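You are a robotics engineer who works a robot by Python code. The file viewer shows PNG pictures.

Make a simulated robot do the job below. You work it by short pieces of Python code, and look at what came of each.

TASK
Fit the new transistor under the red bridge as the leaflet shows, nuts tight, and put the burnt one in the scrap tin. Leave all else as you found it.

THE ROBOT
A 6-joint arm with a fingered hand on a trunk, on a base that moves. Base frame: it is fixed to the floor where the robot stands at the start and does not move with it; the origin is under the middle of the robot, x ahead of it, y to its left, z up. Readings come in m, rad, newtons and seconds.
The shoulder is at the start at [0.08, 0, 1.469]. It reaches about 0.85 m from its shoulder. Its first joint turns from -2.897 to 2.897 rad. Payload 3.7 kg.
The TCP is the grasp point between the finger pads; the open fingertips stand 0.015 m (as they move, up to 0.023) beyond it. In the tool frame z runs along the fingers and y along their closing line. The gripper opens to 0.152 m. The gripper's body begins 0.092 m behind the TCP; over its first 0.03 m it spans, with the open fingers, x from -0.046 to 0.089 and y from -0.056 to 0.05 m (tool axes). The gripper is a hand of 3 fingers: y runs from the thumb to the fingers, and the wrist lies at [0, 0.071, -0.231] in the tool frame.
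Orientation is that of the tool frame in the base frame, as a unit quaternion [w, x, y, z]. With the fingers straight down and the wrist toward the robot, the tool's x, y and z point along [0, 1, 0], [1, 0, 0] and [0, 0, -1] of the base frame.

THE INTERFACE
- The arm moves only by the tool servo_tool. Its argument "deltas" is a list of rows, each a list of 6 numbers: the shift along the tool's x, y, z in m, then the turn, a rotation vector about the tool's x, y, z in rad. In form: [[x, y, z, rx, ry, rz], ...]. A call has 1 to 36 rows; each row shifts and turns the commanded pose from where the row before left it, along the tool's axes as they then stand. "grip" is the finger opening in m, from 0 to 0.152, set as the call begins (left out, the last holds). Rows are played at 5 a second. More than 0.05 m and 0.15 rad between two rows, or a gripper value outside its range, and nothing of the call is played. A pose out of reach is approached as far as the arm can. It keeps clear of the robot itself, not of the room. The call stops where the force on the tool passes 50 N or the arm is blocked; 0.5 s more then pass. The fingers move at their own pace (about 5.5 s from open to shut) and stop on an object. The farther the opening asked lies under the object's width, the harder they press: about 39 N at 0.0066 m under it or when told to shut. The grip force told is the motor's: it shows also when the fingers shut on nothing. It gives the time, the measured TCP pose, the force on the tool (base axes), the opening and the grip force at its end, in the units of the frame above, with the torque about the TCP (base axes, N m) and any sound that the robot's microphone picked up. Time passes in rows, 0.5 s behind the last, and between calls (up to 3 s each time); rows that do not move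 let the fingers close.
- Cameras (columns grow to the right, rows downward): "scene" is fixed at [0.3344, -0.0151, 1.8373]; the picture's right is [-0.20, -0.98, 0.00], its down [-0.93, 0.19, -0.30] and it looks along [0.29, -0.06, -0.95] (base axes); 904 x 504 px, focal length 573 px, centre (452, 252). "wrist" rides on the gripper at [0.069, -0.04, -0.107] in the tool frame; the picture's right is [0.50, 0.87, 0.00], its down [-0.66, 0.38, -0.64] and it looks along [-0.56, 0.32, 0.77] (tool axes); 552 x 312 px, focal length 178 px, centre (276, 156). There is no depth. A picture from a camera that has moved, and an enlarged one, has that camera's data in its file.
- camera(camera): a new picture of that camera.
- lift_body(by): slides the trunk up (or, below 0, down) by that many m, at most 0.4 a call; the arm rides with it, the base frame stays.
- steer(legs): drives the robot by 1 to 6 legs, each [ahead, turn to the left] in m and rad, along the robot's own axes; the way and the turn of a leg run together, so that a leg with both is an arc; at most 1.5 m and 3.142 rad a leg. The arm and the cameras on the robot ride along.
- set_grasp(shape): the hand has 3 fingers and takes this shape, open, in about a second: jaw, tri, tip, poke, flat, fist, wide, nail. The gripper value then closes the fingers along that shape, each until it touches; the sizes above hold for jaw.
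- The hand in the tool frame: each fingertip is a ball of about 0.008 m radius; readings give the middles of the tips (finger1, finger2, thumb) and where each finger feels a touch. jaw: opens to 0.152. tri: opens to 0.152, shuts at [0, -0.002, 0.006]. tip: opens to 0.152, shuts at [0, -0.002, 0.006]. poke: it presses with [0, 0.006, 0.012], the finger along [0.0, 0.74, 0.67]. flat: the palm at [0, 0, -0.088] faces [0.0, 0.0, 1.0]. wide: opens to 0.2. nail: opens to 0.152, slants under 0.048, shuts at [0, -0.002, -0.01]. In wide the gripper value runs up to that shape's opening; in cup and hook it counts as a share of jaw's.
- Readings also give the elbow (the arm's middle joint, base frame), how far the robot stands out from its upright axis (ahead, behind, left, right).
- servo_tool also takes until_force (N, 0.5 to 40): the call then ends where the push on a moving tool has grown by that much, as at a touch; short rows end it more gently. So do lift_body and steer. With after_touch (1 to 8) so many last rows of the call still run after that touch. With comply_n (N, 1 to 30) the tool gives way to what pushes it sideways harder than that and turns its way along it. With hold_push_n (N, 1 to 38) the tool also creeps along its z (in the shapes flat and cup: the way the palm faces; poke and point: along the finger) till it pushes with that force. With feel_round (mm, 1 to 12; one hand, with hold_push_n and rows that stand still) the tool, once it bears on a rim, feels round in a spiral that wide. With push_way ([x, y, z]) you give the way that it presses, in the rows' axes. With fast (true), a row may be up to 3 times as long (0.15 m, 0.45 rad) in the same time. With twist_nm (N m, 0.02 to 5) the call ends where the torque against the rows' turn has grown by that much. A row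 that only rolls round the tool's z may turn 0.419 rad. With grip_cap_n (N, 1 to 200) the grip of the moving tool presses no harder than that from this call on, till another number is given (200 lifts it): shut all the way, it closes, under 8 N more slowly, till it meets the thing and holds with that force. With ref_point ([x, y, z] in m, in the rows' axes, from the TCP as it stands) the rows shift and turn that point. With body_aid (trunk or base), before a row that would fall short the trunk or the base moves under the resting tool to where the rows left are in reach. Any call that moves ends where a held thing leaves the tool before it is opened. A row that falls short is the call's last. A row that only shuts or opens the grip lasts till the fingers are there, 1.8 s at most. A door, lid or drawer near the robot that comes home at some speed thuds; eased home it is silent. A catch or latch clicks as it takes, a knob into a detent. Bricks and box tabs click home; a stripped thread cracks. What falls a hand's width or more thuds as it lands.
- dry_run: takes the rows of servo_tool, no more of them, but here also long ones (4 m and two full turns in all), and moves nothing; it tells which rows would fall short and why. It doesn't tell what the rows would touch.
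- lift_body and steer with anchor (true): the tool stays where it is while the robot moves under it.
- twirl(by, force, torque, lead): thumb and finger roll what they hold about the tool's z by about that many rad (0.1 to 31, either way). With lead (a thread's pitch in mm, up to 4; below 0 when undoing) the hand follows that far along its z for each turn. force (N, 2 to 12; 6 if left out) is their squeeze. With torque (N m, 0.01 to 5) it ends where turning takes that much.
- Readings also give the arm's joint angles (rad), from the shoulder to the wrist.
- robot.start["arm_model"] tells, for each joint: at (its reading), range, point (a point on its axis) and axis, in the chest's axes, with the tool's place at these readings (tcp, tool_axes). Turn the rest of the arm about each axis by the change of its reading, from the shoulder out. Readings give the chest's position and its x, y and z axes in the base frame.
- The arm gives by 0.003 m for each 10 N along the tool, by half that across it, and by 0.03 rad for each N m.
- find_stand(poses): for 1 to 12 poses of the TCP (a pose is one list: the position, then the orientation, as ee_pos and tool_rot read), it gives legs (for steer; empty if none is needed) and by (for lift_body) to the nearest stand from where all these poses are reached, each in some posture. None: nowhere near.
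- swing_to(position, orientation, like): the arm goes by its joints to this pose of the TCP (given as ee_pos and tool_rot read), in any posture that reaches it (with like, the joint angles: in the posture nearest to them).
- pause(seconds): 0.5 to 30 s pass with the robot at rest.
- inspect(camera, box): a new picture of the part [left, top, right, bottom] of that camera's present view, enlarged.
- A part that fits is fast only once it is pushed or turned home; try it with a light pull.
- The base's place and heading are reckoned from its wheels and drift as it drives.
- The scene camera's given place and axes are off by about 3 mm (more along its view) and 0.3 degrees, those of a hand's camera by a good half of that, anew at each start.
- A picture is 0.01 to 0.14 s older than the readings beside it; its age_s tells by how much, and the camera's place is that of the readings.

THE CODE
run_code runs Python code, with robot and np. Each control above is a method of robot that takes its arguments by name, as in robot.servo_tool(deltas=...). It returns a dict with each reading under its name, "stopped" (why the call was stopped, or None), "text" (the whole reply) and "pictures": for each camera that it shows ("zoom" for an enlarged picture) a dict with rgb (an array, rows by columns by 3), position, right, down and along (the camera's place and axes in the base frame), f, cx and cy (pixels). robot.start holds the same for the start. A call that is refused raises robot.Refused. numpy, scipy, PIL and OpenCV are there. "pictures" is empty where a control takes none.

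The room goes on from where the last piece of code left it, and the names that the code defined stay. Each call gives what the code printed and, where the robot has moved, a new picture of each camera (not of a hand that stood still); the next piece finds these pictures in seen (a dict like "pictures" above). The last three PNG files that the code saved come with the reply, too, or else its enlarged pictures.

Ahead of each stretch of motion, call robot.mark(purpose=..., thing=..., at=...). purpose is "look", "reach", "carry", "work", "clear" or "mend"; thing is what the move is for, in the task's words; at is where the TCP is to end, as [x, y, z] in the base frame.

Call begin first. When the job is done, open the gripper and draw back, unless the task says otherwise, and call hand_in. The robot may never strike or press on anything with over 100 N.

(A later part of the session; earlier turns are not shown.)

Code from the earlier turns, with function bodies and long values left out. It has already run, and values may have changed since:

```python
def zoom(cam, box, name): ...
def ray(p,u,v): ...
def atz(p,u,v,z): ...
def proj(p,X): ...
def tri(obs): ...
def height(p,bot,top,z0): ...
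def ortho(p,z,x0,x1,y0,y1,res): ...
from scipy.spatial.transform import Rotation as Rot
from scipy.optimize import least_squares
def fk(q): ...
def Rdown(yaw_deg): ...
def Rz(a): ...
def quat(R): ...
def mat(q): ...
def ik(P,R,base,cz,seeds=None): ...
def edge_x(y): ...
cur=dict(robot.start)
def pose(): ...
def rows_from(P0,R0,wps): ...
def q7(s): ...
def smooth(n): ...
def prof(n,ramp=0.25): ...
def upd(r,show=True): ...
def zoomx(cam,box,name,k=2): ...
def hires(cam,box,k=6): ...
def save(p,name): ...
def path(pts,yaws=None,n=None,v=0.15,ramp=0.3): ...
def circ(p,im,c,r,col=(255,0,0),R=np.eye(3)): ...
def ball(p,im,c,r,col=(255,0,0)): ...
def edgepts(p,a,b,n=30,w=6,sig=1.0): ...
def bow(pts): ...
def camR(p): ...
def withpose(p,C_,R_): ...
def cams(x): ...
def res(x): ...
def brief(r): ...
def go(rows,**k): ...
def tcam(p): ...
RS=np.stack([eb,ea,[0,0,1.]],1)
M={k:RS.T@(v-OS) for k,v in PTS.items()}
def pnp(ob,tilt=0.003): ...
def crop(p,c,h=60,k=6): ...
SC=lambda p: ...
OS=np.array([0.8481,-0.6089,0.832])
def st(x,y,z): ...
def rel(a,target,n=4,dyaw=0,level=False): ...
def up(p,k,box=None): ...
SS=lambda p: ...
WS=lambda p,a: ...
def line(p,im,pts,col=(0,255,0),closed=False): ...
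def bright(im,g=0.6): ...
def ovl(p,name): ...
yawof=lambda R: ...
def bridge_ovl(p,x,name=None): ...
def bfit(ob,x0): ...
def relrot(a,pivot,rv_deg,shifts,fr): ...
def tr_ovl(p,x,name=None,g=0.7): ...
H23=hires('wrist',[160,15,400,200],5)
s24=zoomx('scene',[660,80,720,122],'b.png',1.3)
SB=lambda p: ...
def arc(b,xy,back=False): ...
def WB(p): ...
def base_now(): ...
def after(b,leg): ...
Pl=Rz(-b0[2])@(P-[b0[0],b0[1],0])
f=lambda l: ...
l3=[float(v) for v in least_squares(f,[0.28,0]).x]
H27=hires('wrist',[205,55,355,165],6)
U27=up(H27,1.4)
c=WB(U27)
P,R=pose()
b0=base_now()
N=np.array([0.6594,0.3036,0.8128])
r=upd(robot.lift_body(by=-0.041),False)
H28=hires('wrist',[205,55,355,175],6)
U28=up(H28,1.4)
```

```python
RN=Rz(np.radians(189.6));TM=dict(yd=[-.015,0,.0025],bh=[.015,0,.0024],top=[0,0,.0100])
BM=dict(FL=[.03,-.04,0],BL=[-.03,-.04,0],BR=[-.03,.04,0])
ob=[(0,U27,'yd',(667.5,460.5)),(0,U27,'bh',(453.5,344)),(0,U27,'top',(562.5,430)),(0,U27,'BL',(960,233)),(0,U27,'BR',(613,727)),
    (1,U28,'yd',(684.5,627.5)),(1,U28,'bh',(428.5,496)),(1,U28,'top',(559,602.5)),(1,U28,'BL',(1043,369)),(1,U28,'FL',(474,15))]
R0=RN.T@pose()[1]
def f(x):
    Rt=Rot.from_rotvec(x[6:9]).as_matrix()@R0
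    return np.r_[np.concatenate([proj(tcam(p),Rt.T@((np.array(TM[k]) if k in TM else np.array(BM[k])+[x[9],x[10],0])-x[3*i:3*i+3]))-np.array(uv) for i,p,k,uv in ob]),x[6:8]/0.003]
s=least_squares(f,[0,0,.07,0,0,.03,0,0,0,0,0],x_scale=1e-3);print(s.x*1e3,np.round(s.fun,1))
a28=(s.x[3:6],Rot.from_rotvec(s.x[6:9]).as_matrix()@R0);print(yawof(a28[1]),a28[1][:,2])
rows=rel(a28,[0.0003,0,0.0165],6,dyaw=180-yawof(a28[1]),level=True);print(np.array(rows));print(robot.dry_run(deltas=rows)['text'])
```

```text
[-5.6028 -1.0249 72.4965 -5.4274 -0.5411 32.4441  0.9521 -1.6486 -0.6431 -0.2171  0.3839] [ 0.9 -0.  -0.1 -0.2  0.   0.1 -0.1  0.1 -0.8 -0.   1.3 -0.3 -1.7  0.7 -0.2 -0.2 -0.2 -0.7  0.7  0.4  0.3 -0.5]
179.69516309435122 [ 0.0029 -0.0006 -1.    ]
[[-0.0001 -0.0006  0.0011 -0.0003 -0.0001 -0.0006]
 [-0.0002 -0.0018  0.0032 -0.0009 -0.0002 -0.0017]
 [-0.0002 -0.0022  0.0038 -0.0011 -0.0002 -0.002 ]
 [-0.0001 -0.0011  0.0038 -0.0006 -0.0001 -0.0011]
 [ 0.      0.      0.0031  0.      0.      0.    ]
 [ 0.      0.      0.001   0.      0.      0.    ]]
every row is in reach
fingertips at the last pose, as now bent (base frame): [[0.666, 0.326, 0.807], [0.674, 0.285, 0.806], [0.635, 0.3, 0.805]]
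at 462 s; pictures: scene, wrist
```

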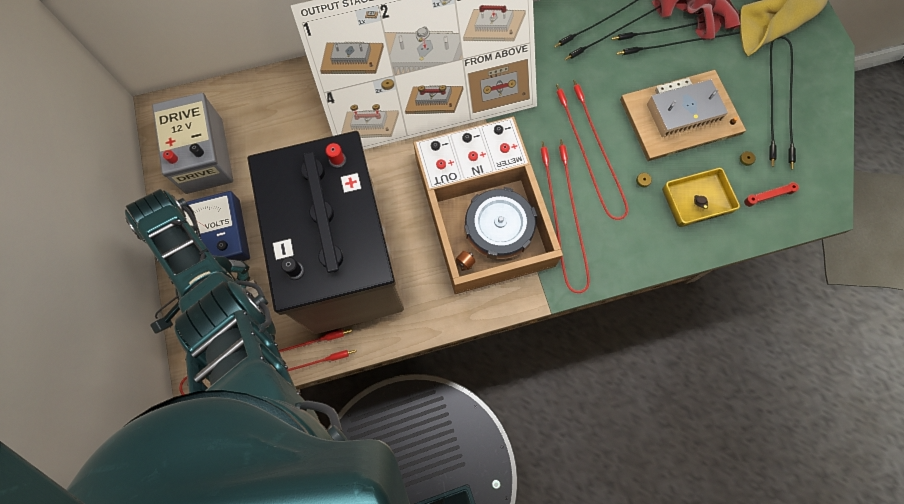

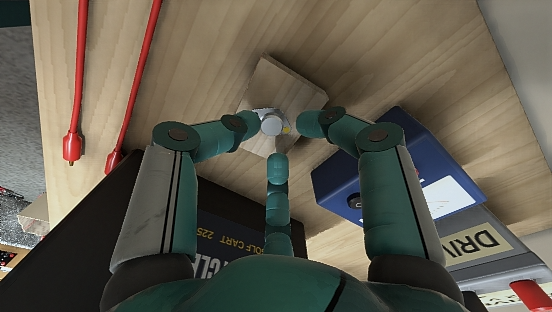

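```python
r=go(rows,grip=0.026,until_force=2)
H29=hires('wrist',[205,55,355,175],6);U29=up(H29,1.4);save(bright(U29['rgb'],0.8),'a.png')
```

```text
t 463.5 stop stopped in row 6: the force on the tool changed by as much as was asked; the commanded pose now lies on the row's line, as far along as the tool got pos [0.6576, 0.303, 0.8141] yaw 9.3 F [-0.1, 0.6, 1.2] T [0.02, -0.01, -0.01] w 0.0254 ff 0.0 
 tips [[0.0192, 0.0115, 0.0067], [-0.0185, 0.012, 0.0059], [-0.0002, -0.0216, 0.007]] q [-0.408, 0.576, 0.0, 0.649, 0.223, -1.892, 0.326]
  > touch: [-, -, [0.0, -0.0231, 0.0168]]
  > joints allow a turn about the tool's z of: [2.618, -3.316]
  > stopped in row 6: the force on the tool changed by as much as was asked; the commanded pose now lies on the row's line, as far along as the tool got
at 464 s; pictures: scene, wrist, a.png
```

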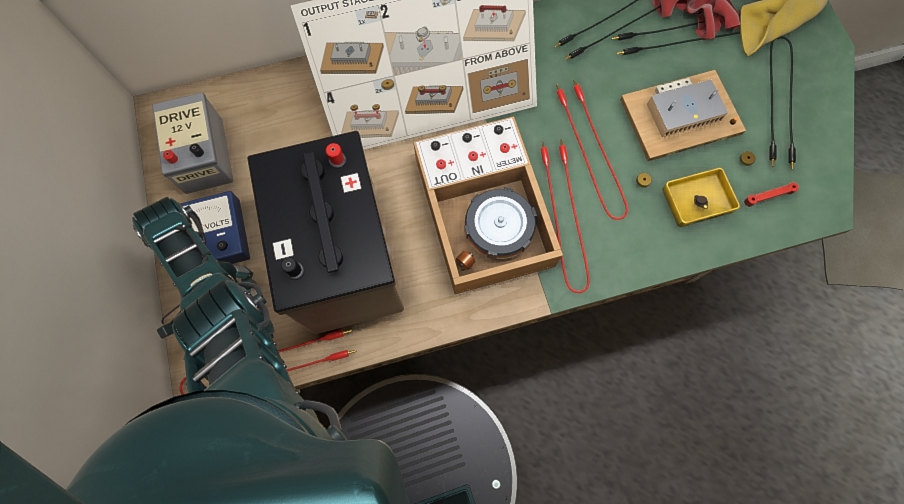

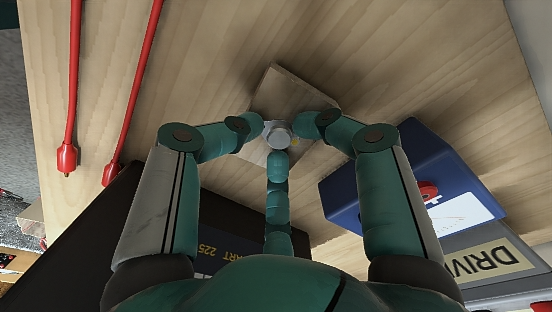

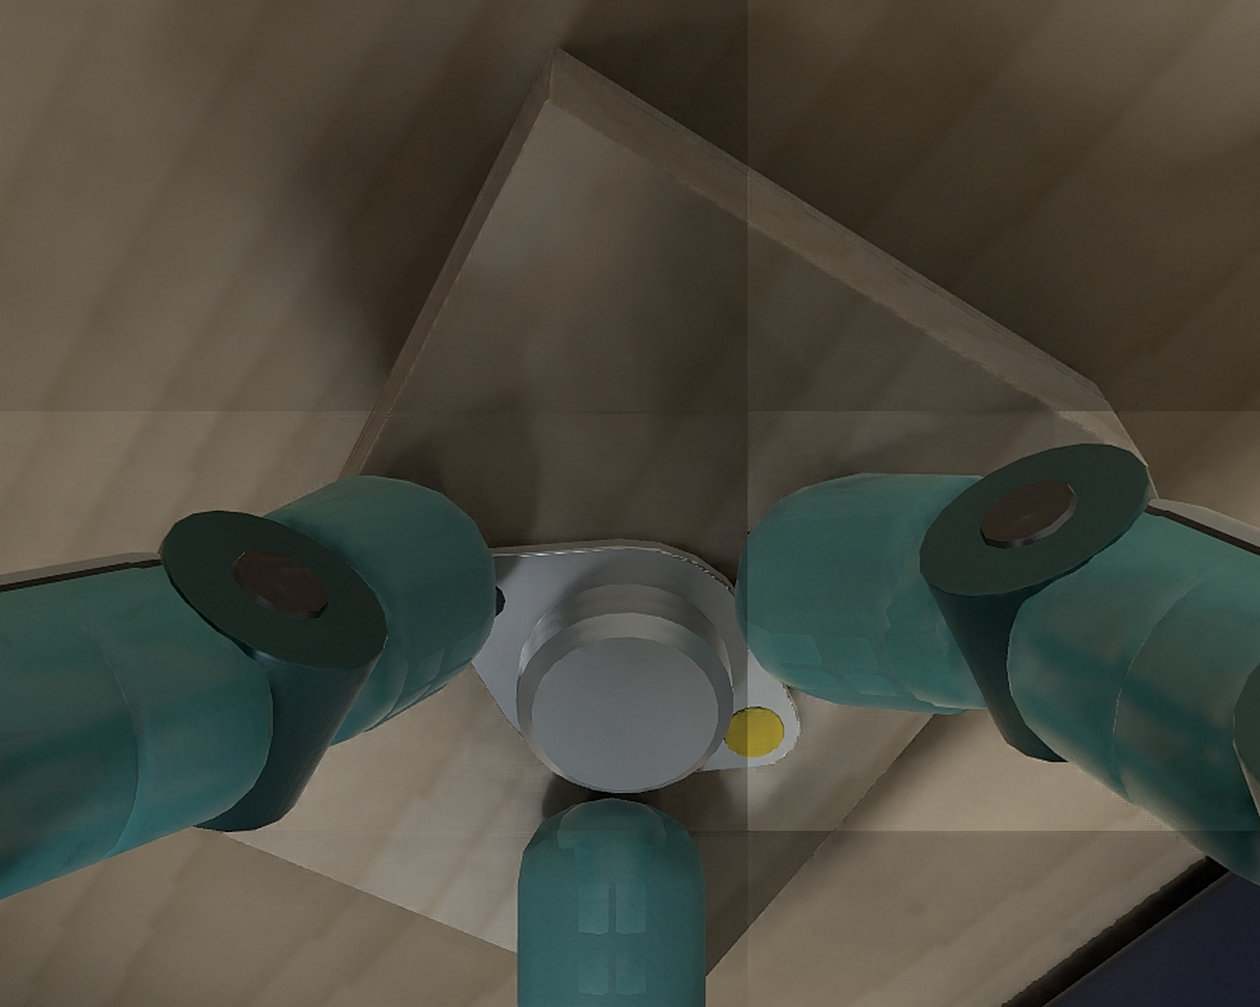

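```python
print(atz(tcam(U29),625,713.5,0.0068),atz(tcam(H23),588,623,0.0068))
r=go([[0.0004,0.0011,0,0,0,0],[0]*6,[0]*6,[0]*6,[0]*6],grip=0.0,grip_cap_n=8)
H30=hires('wrist',[205,55,355,175],6);U30=up(H30,1.4);save(bright(U30['rgb'],0.8),'a.png')
```

```text
[0.0006 0.0012 0.0068] [ 0.0002 -0.0002  0.0068]
t 464.6 stop None pos [0.6591, 0.3035, 0.8138] yaw 9.3 F [-0.7, 0.0, 1.1] T [-0.01, 0.04, 0.01] w 0.017 ff 7.7 
 tips [[0.0141, 0.0072, 0.0042], [-0.0154, 0.0084, 0.0066], [0.001, -0.0148, 0.0061]] q [-0.41, 0.586, 0.0, 0.63, 0.223, -1.883, 0.325]
  > mean force: [-0.69, 0.32, 1.49]
  > touch: [[0.0092, 0.0068, 0.0045], [-0.0082, 0.0068, 0.0061], [-0.0005, -0.0164, 0.0144]]
  > joints allow a turn about the tool's z of: [2.618, -3.316]
at 465 s; pictures: scene, wrist, a.png
```

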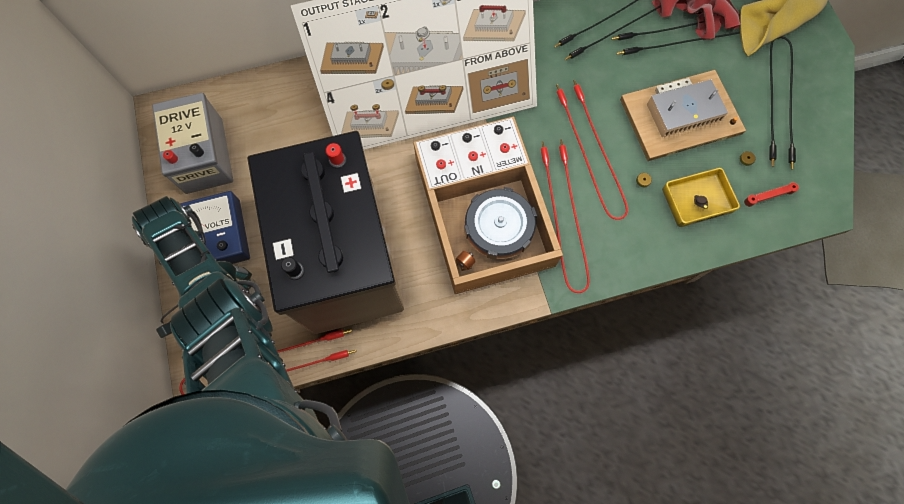

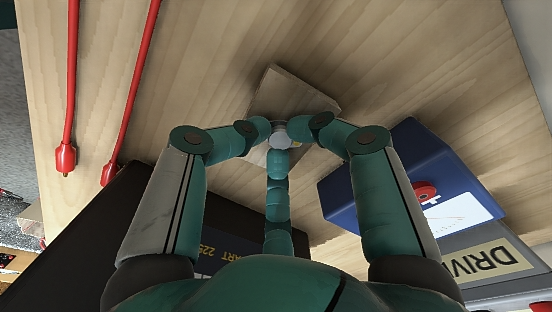

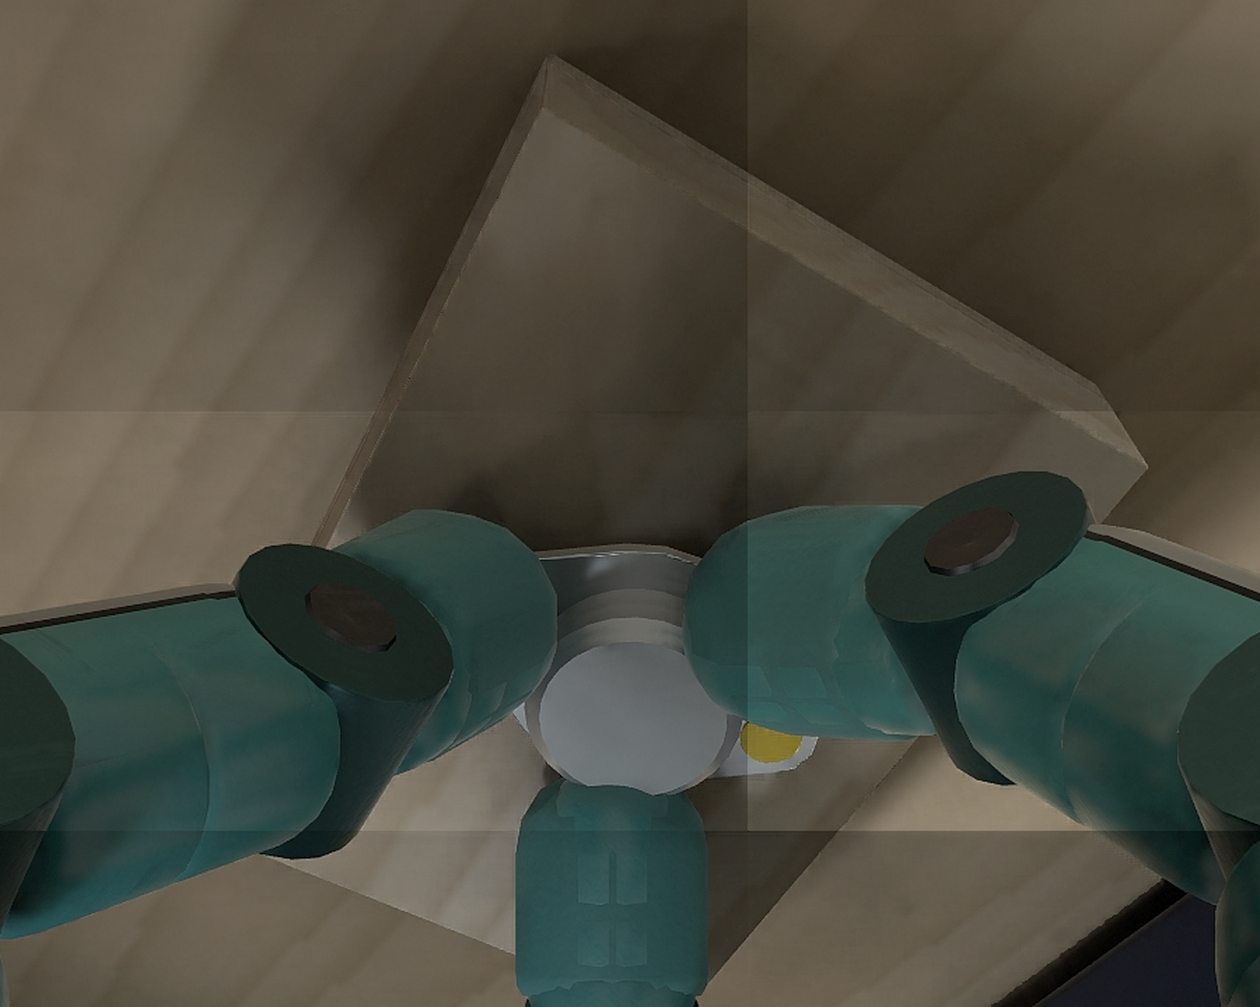

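```python
robot.mark(purpose='carry',thing='new transistor',at=[*map(float,st(0,0,0.017))])
r=go([[0,0,-z,0,0,0] for z in (0.001,0.002,0.003,0.004,0.004,0.003)],until_force=8)
H31=hires('wrist',[205,55,355,175],6);U31=up(H31,1.4);save(bright(U31['rgb'],0.8),'a.png')
Z31=zoomx('wrist',[235,110,327,162],'b.png',2.5)
```

```text
t 466.2 stop None pos [0.6592, 0.3041, 0.831] yaw 9.7 F [-0.2, -1.0, 0.6] T [-0.02, 0.03, 0.01] w 0.0169 ff 8.1 
 tips [[0.0141, 0.0072, 0.0042], [-0.0154, 0.0084, 0.0066], [0.001, -0.0148, 0.0061]] q [-0.41, 0.545, 0.0, 0.782, 0.229, -1.988, 0.346]
  > touch: [[0.0087, 0.007, 0.0064], [-0.0082, 0.0069, 0.006], [-0.0014, -0.0152, 0.0157]]
  > joints allow a turn about the tool's z of: [2.618, -3.316]
at 466 s; pictures: scene, wrist, a.png, b.png
```

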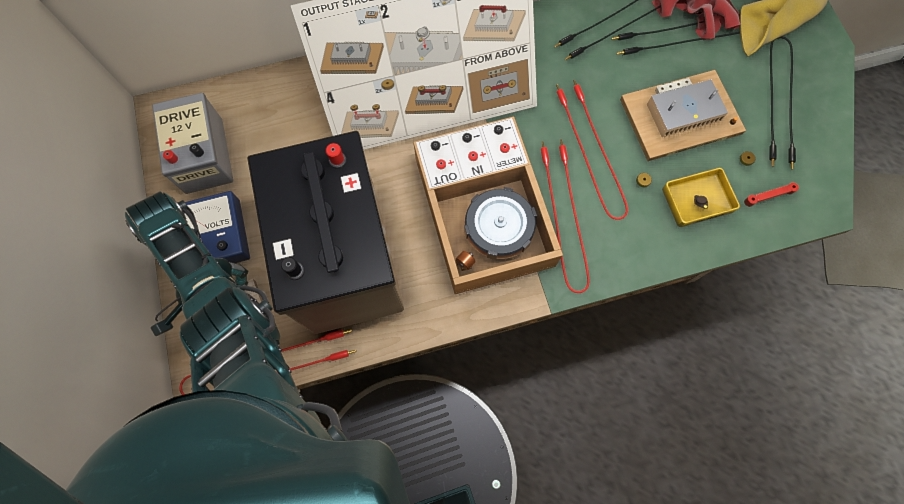

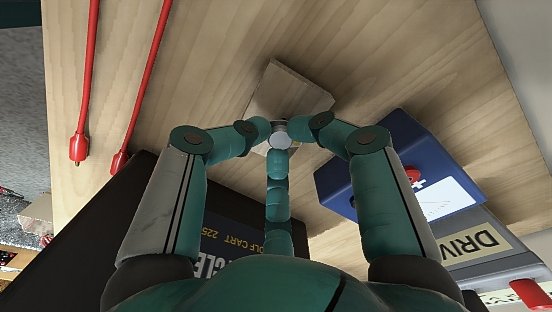

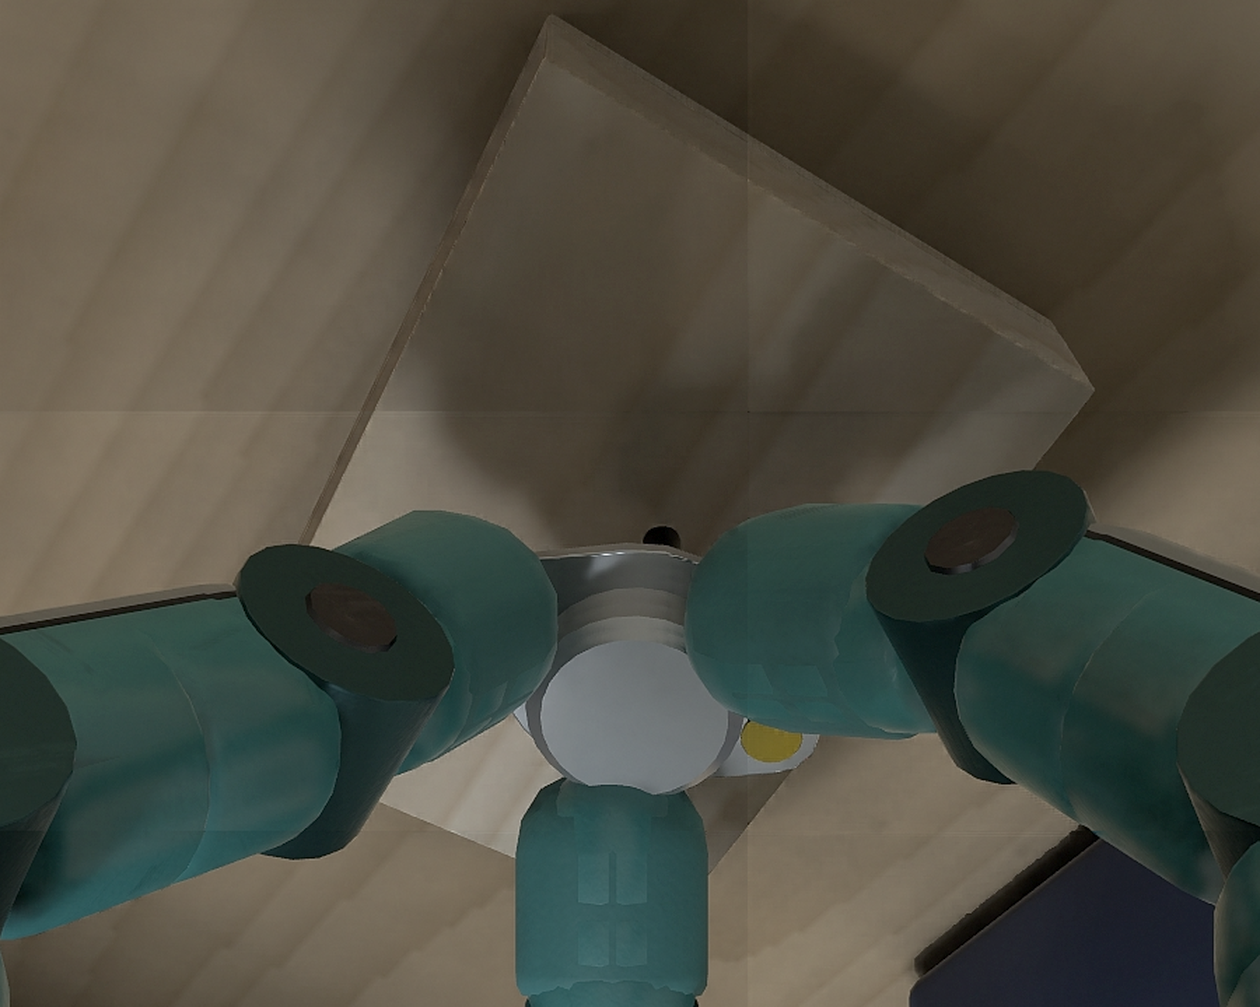

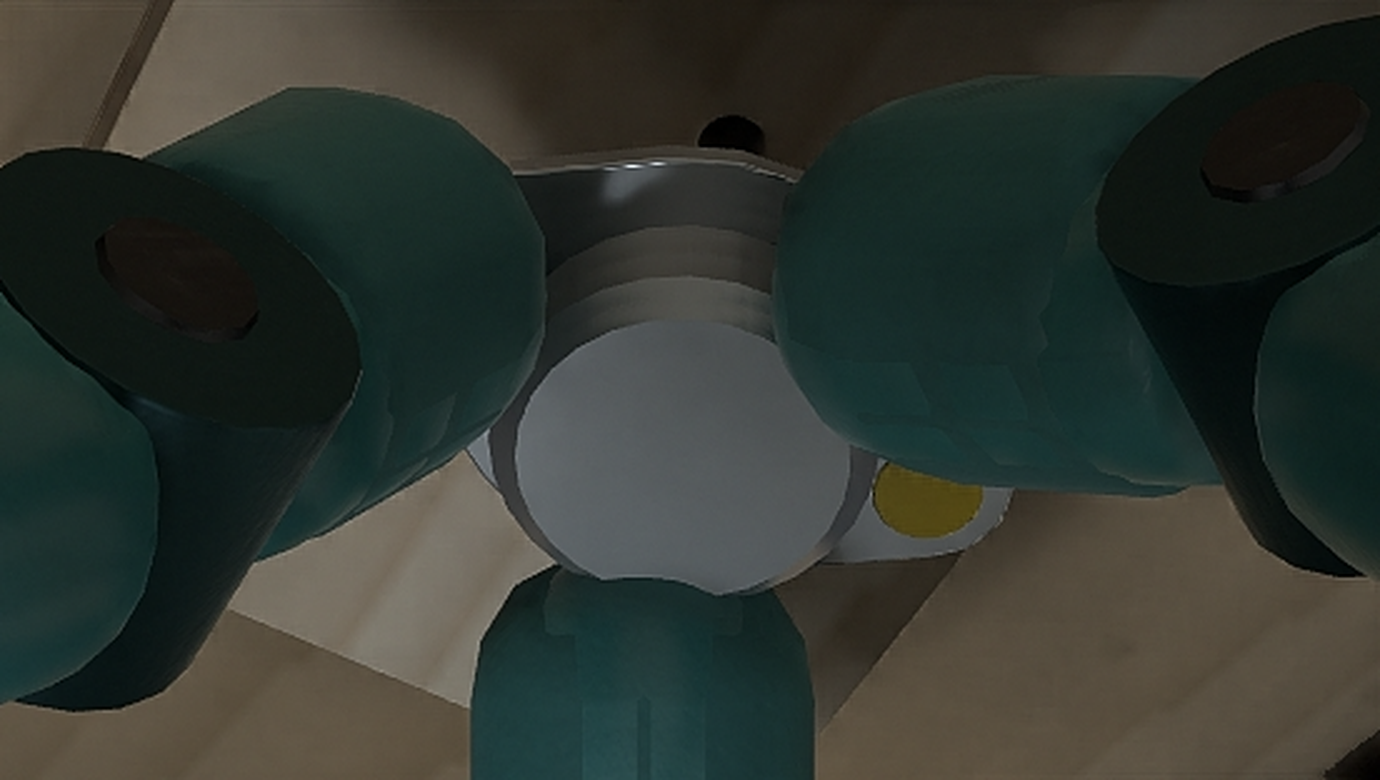

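```python
r=upd(robot.lift_body(by=0.041),False);brief(r)
b0=base_now();la=[-0.29,0.02];b1=after(b0,la)
tgt=np.array([0.256,-0.448,np.radians(-46)]);d=tgt[:2]-b1[:2];ch=np.arctan2(d[1],d[0]);h1=2*ch-tgt[2]
lb=[0.0,float(h1-b1[2])];lc=arc(after(b1,lb),tgt[:2]);print(la,lb,lc,after(after(b1,lb),lc))
if r['stopped'] is None and r['width']>0.012:
    r=upd(robot.steer(legs=[la,lb,lc]))
H32=hires('wrist',[180,60,552,290],3.5);save(H32,'a.png')
s32=zoomx('scene',[700,105,810,185],'b.png',1.4)
```

```text
t 467.3 stop None pos [0.6594, 0.304, 0.871] yaw 9.8 F [-0.5, -0.3, 0.4] T [0.01, 0.0, -0.02] w 0.0169 ff 8.4 
 tips [[0.0141, 0.0072, 0.0042], [-0.0154, 0.0084, 0.0066], [0.001, -0.0148, 0.0061]] q [-0.412, 0.539, 0.0, 0.794, 0.229, -1.997, 0.347]
  > touch: [[0.0089, 0.0067, 0.0059], [-0.0086, 0.0065, 0.006], [-0.0006, -0.016, 0.0157]]
[-0.29, 0.02] [0.0, -1.4139300180409853] [0.5989248841866456, 0.507480576540221] [ 0.256  -0.448  -0.8029]
t: 476.4
ee_pos: [0.6587, -0.649, 0.8718]
tool_rot: [-0.001, 0.915, 0.403, 0.0]
wrist_force: [-0.1, 0.1, 0.1]
ft_torque: [0.01, -0.01, 0.01]
width: 0.0165
finger_force: 7.4
shape: tip
fingertips: [[0.0141, 0.0072, 0.0042], [-0.0157, 0.0093, 0.0062], [0.001, -0.0148, 0.0061]]
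touch: [[0.0089, 0.0073, 0.0059], [-0.0099, 0.0071, 0.0073], [-0.0015, -0.0158, 0.0151]]
joint angles: [-0.412, 0.539, 0.0, 0.792, 0.229, -1.995, 0.346]
elbow: [0.4866, -0.5958, 1.1965]
trunk travel left (down, up): [-0.834, 0.006]
robot x, y, heading: [0.2444, -0.4575, -0.829]
stands out: [0.554, 0.268, 0.304, 0.304]
chest position: [0.2433, -0.4557, 1.4734]
chest axes: [[0.6759, -0.737, 0.0], [0.737, 0.6759, 0.0], [0.0, 0.0, 1.0]]
at 476 s; pictures: scene, wrist, a.png, b.png
```

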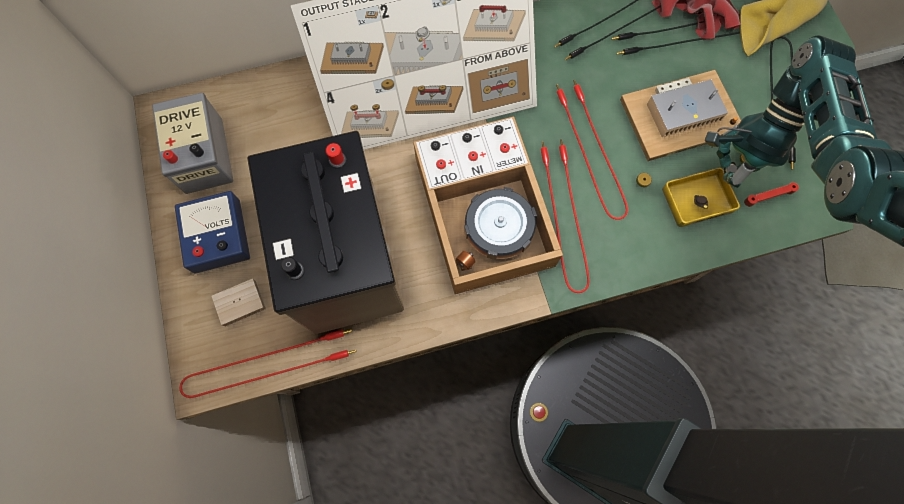

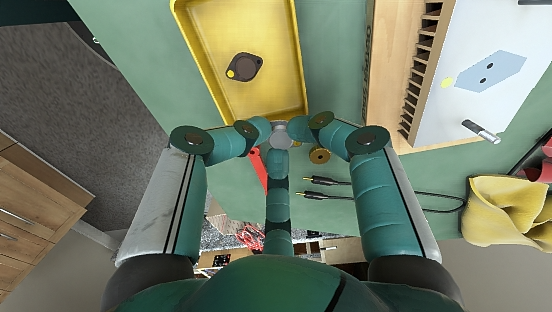

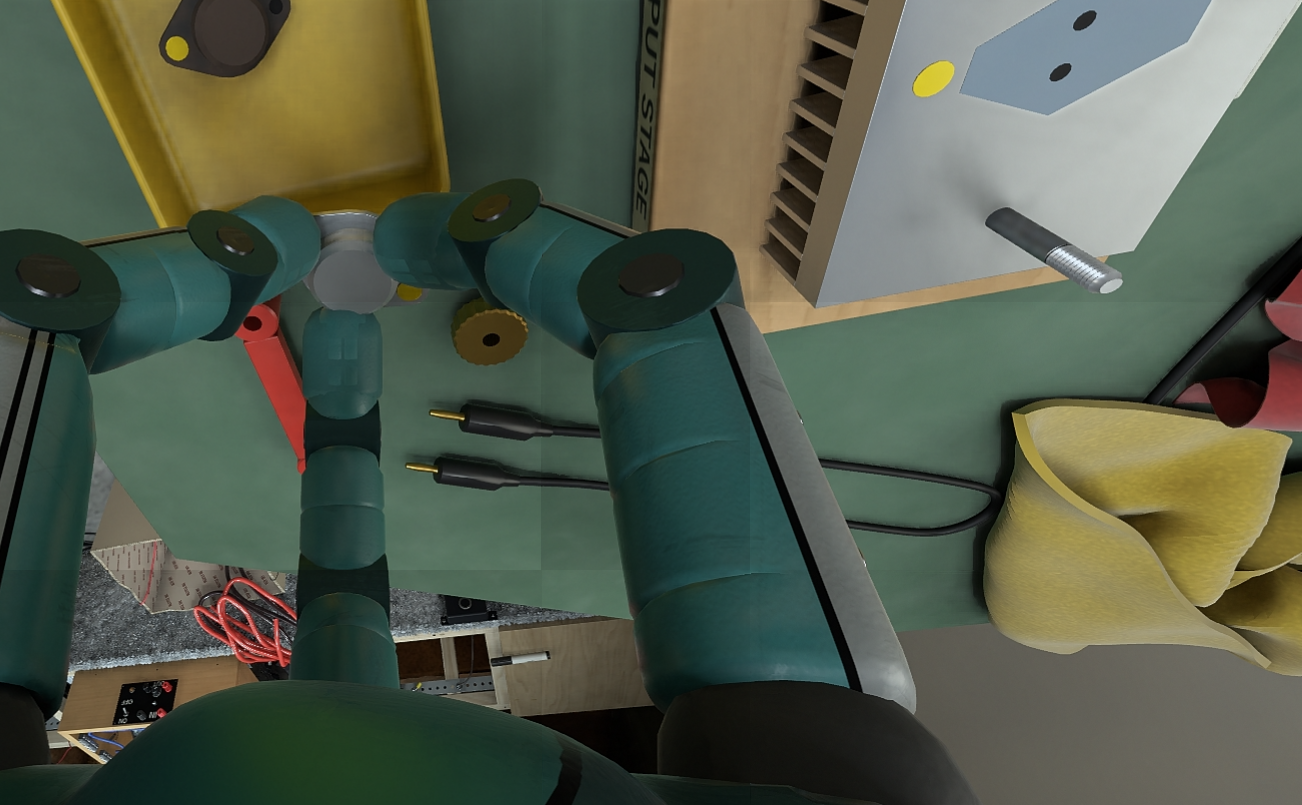

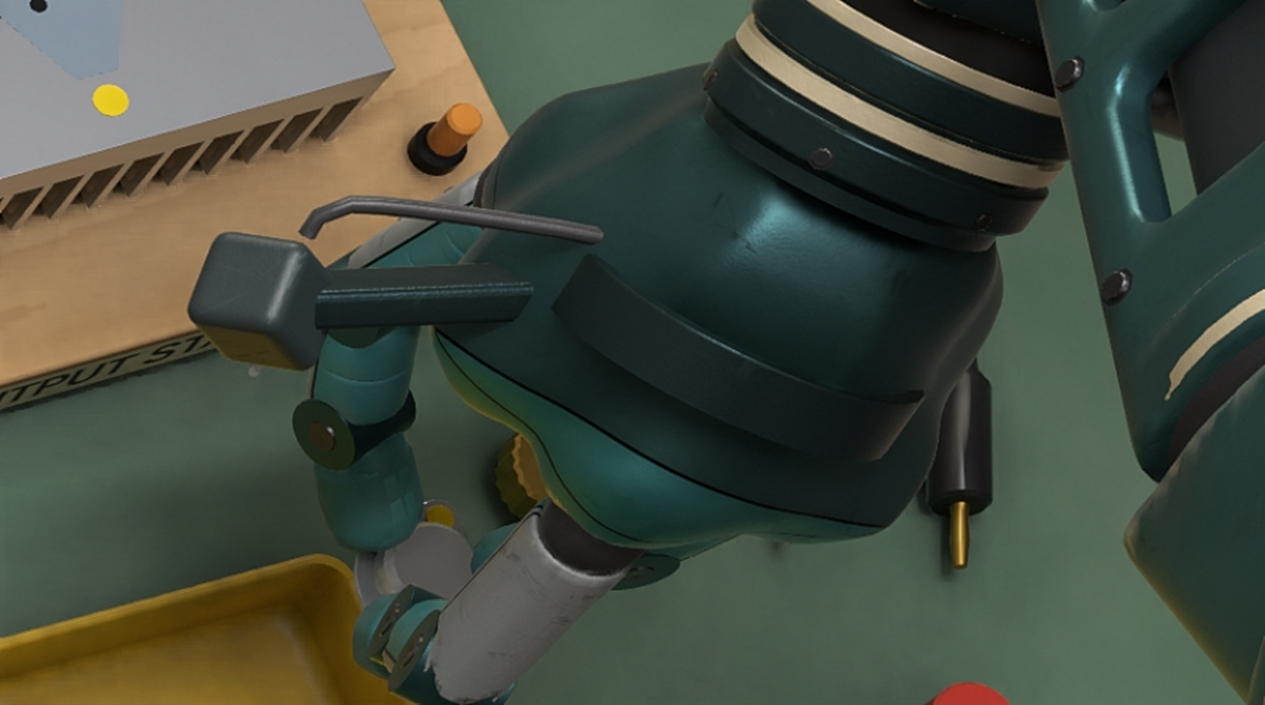

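```python
RS0,OS0=RS.copy(),OS.copy()
sL=RS0.T@(np.array([0.7246,-0.4867,0.7957])-OS0);sR=RS0.T@(np.array([0.7236,-0.7055,0.795])-OS0);sB=RS0.T@(np.array([0.634,-0.7348,0.7985])-OS0);print(sL,sR,sB)
M.update(hL=[-.0017,.0055,.0003],hR=[-.0017,-.0055,.0003])
print(atz(SS(up(s24,1.3)),551,398,0.0003)*1e3,atz(SS(up(s24,1.3)),630.5,376,0.0003)*1e3)
a32=pnp([(H32,'sFR',(816,307)),(H32,'sBR',(1136,251)),(H32,'dot',(933.5,78.5)),(H32,'hL',(1085,20)),(H32,'hR',(1060.5,72)),(H32,'studR',(1110,286.5)),(H32,'mFR',(960,93))],tilt=0.004)
P,R=pose();RS=Rz(np.radians(yawof(R)-yawof(a32[1])));OS=P-RS@a32[0];YS=yawof(R)-yawof(a32[1]);print(OS,YS)
b0=base_now()
for cz in (1.34,1.30):
  for n,T,yaw in [('tr',st(0,0,0.016),180),('nutL',st(0,.044,.035),205),('nutL',st(0,.044,.035),270),('nutR',st(0,-.044,.035),180),('nutR',st(0,-.044,.035),240),('nutR',st(0,-.044,.035),255)]:
    print(cz,n,yaw,np.round(ik(T,Rdown(yaw+YS),b0,cz,seeds=[[-0.6,0.7,1.1,0.2,-1.2,2.3]]),2))
```

```text
[-0.1132  0.1318 -0.0363] [-0.1319 -0.0862 -0.037 ] [-0.2236 -0.1082 -0.0335]
[-1.8033  5.5904  0.3   ] [-1.7938 -5.4698  0.3   ]
tcp in stage mm [-166.9535    3.4508   41.8903] yaw 315.41 z axis [-0.0046  0.0039 -1.    ] res [-0.4  1.1 -0.7 -0.8 -0.4  0.4  0.4  0.5  0.9  0.   0.2 -0.7 -0.1 -0.3  0.5  1. ]
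[ 0.8257 -0.6462  0.8299] 2.1287135299303372
1.34 tr 180 [[-0.54  0.57  1.16  0.24 -1.06  2.78]]
1.34 nutL 205 [[-0.58  0.58  1.21  0.46 -1.26  2.39]]
1.34 nutL 270 [[-0.54  0.96  0.44  0.66 -1.65  1.21]]
1.34 nutR 180 [[-0.46  0.63  1.12  0.29 -1.11  2.69]]
1.34 nutR 240 [[-0.38  0.94  0.48  0.71 -1.43  1.51]]
1.34 nutR 255 []
1.3 tr 180 [[-0.54  0.58  1.29  0.22 -1.2   2.81]]
1.3 nutL 205 [[-0.58  0.6   1.33  0.45 -1.38  2.45]]
1.3 nutL 270 [[-0.54  0.9   0.73  0.68 -1.82  1.35]]
1.3 nutR 180 [[-0.46  0.64  1.24  0.27 -1.24  2.73]]
1.3 nutR 240 [[-0.38  0.89  0.75  0.7  -1.6   1.65]]
1.3 nutR 255 [[-0.38  1.05  0.41  0.68 -1.62  1.33]]
at 476 s; pictures: none, as the robot has not moved
```

```python
M.update(hL=[-.0018,.0055,.0003],hR=[-.0018,-.0055,.0003]);OS[2]=0.8312
P0,R0=pose();y0=yawof(R0);Pt=st(0.002,0.0005,0.05+0.18);yt=180+YS
wps=[(P0+(Pt-P0)*np.array([s**1.9,s,s**1.9]),Rdown(y0+(yt-y0)*s)) for s in prof(24)]
rows=rows_from(P0,R0,wps);d=robot.dry_run(deltas=rows)['text'];print(d,np.abs(rows).max(0))
if d.startswith('every'):
    robot.mark(purpose='carry',thing='new transistor',at=[*map(float,st(0,0,0.017))])
    r=go(rows)
    if r['stopped'] is None and r['width']>0.012:
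        r=upd(robot.lift_body(by=-0.18),False);brief(r)
    H33=hires('wrist',[160,5,400,190],5);save(bright(H33['rgb'],0.8),'a.png')
    s33=zoomx('scene',[665,72,735,118],'b.png',1.4)
```

```text
every row is in reach
fingertips at the last pose, as now bent (base frame): [[0.821, -0.66, 1.057], [0.819, -0.631, 1.056], [0.843, -0.645, 1.056]] [0.0096 0.013  0.0165 0.0018 0.0008 0.1313]
t 481.7 stop None pos [0.8275, -0.646, 1.0619] yaw 181.9 F [-0.8, 0.6, -0.5] T [0.01, -0.02, -0.02] w 0.0158 ff 8.0 
 tips [[0.0134, 0.008, 0.0059], [-0.0157, 0.0093, 0.0062], [0.001, -0.0148, 0.0061]] q [-0.543, 0.614, 0.0, 1.388, 0.213, -1.332, 2.843]
  > touch: [[0.0087, 0.0067, 0.0065], [-0.0096, 0.0064, 0.0076], [-0.0007, -0.0157, 0.0145]]
  > joints allow a turn about the tool's z of: [0.0, -1.745]
t 484.6 stop None pos [0.8294, -0.6446, 0.8821] yaw 181.9 F [0.6, 0.2, 0.6] T [-0.01, -0.01, -0.01] w 0.0154 ff 7.3 
 tips [[0.0134, 0.008, 0.0059], [-0.0157, 0.0093, 0.0062], [0.001, -0.0148, 0.0061]] q [-0.545, 0.614, 0.0, 1.391, 0.213, -1.335, 2.845]
  > touch: [[0.0086, 0.0079, 0.0062], [-0.0094, 0.0067, 0.0075], [-0.0005, -0.0166, 0.0145]]
at 485 s; pictures: scene, wrist, a.png, b.png
```

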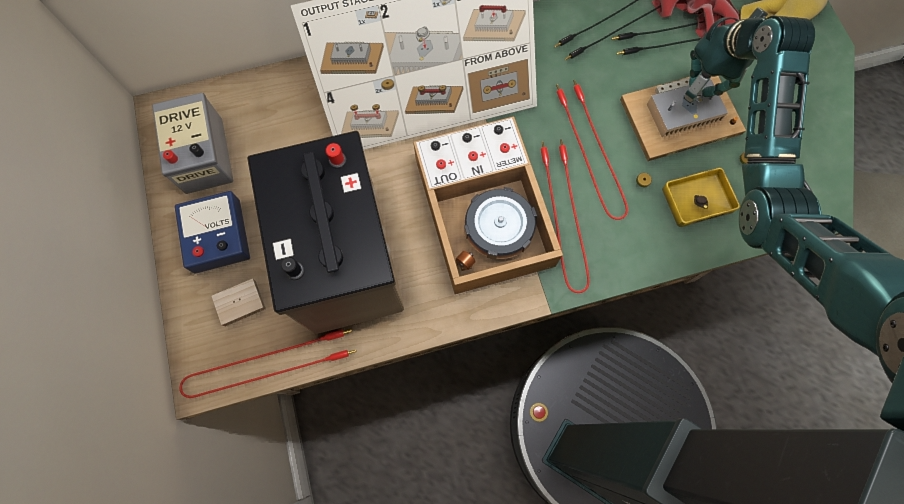

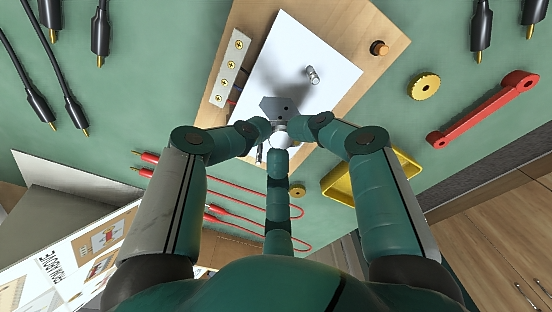

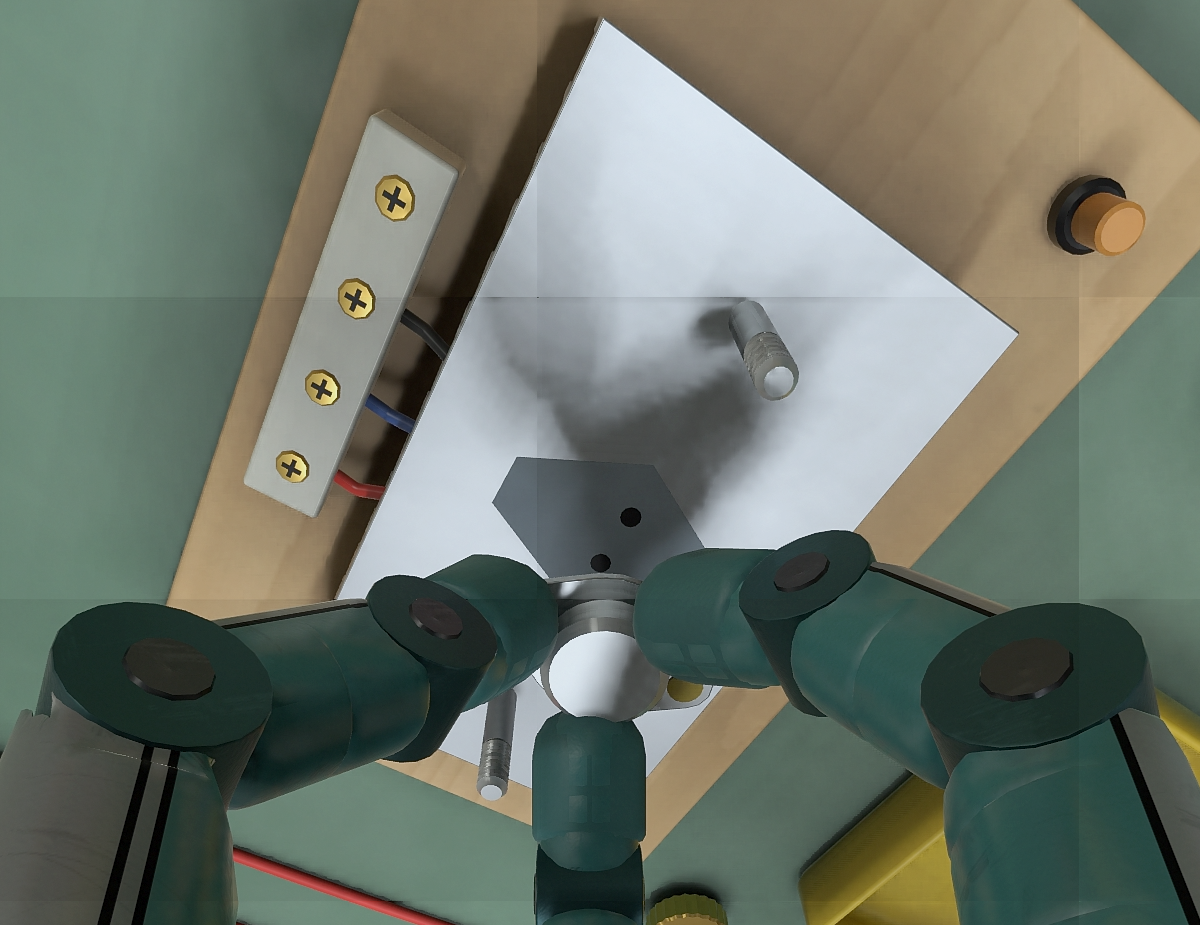

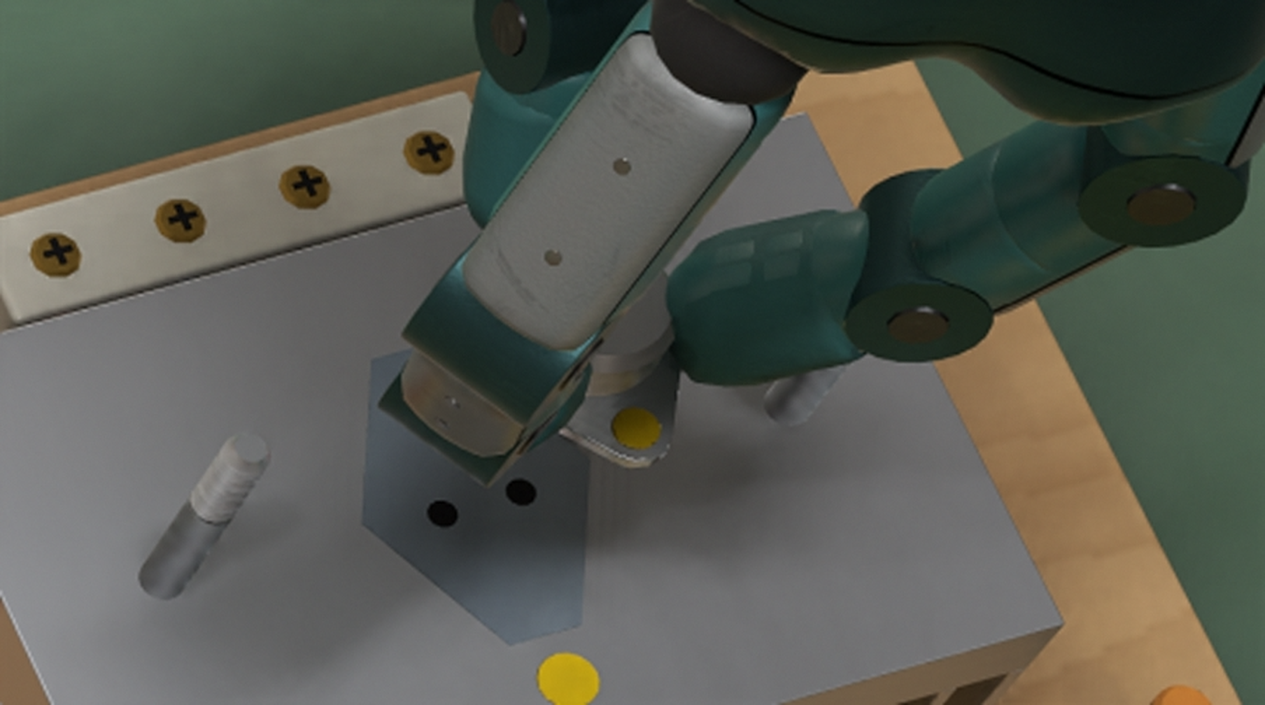

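```python
a33=pnp([(H33,'sBR',(604,19)),(H33,'sFR',(1019,334)),(H33,'studL',(491,793)),(H33,'studR',(778,382.5)),(H33,'mBR',(517,457)),(H33,'mBL',(492,502)),(H33,'hR',(630.7,517.3)),(H33,'hL',(600.5,563.5))],tilt=0.004)
def zw(): return robot.inspect(camera='wrist',box=[235,110,327,162])['pictures']['zoom']
def avg(fn,n=3):
    ps=[fn() for _ in range(n)];p=dict(ps[0]);p['rgb']=np.mean([q['rgb'] for q in ps],0).astype(np.uint8);return p
Z33=avg(zw);V33=up(Z33,5,(170,40,430,230));save(bright(V33['rgb'],0.7),'a.png')
Y33=up(s33,5,(360,190,560,350));save(bright(Y33['rgb'],0.7),'b.png')
V29=up(H29,5,(350,370,610,560));save(bright(V29['rgb'],0.7),'c.png')
```

```text
tcp in stage mm [ 3.0747  1.9996 52.5222] yaw 180.17 z axis [ 0.0037  0.0045 -1.    ] res [-0.5 -0.1 -0.3  0.5 -0.2 -0.5  1.  -0.8  0.1  0.4  0.3  0.7 -0.3  0.3 -0.2 -0.3  1.1 -0.2]
at 485 s; pictures: a.png, b.png, c.png
```

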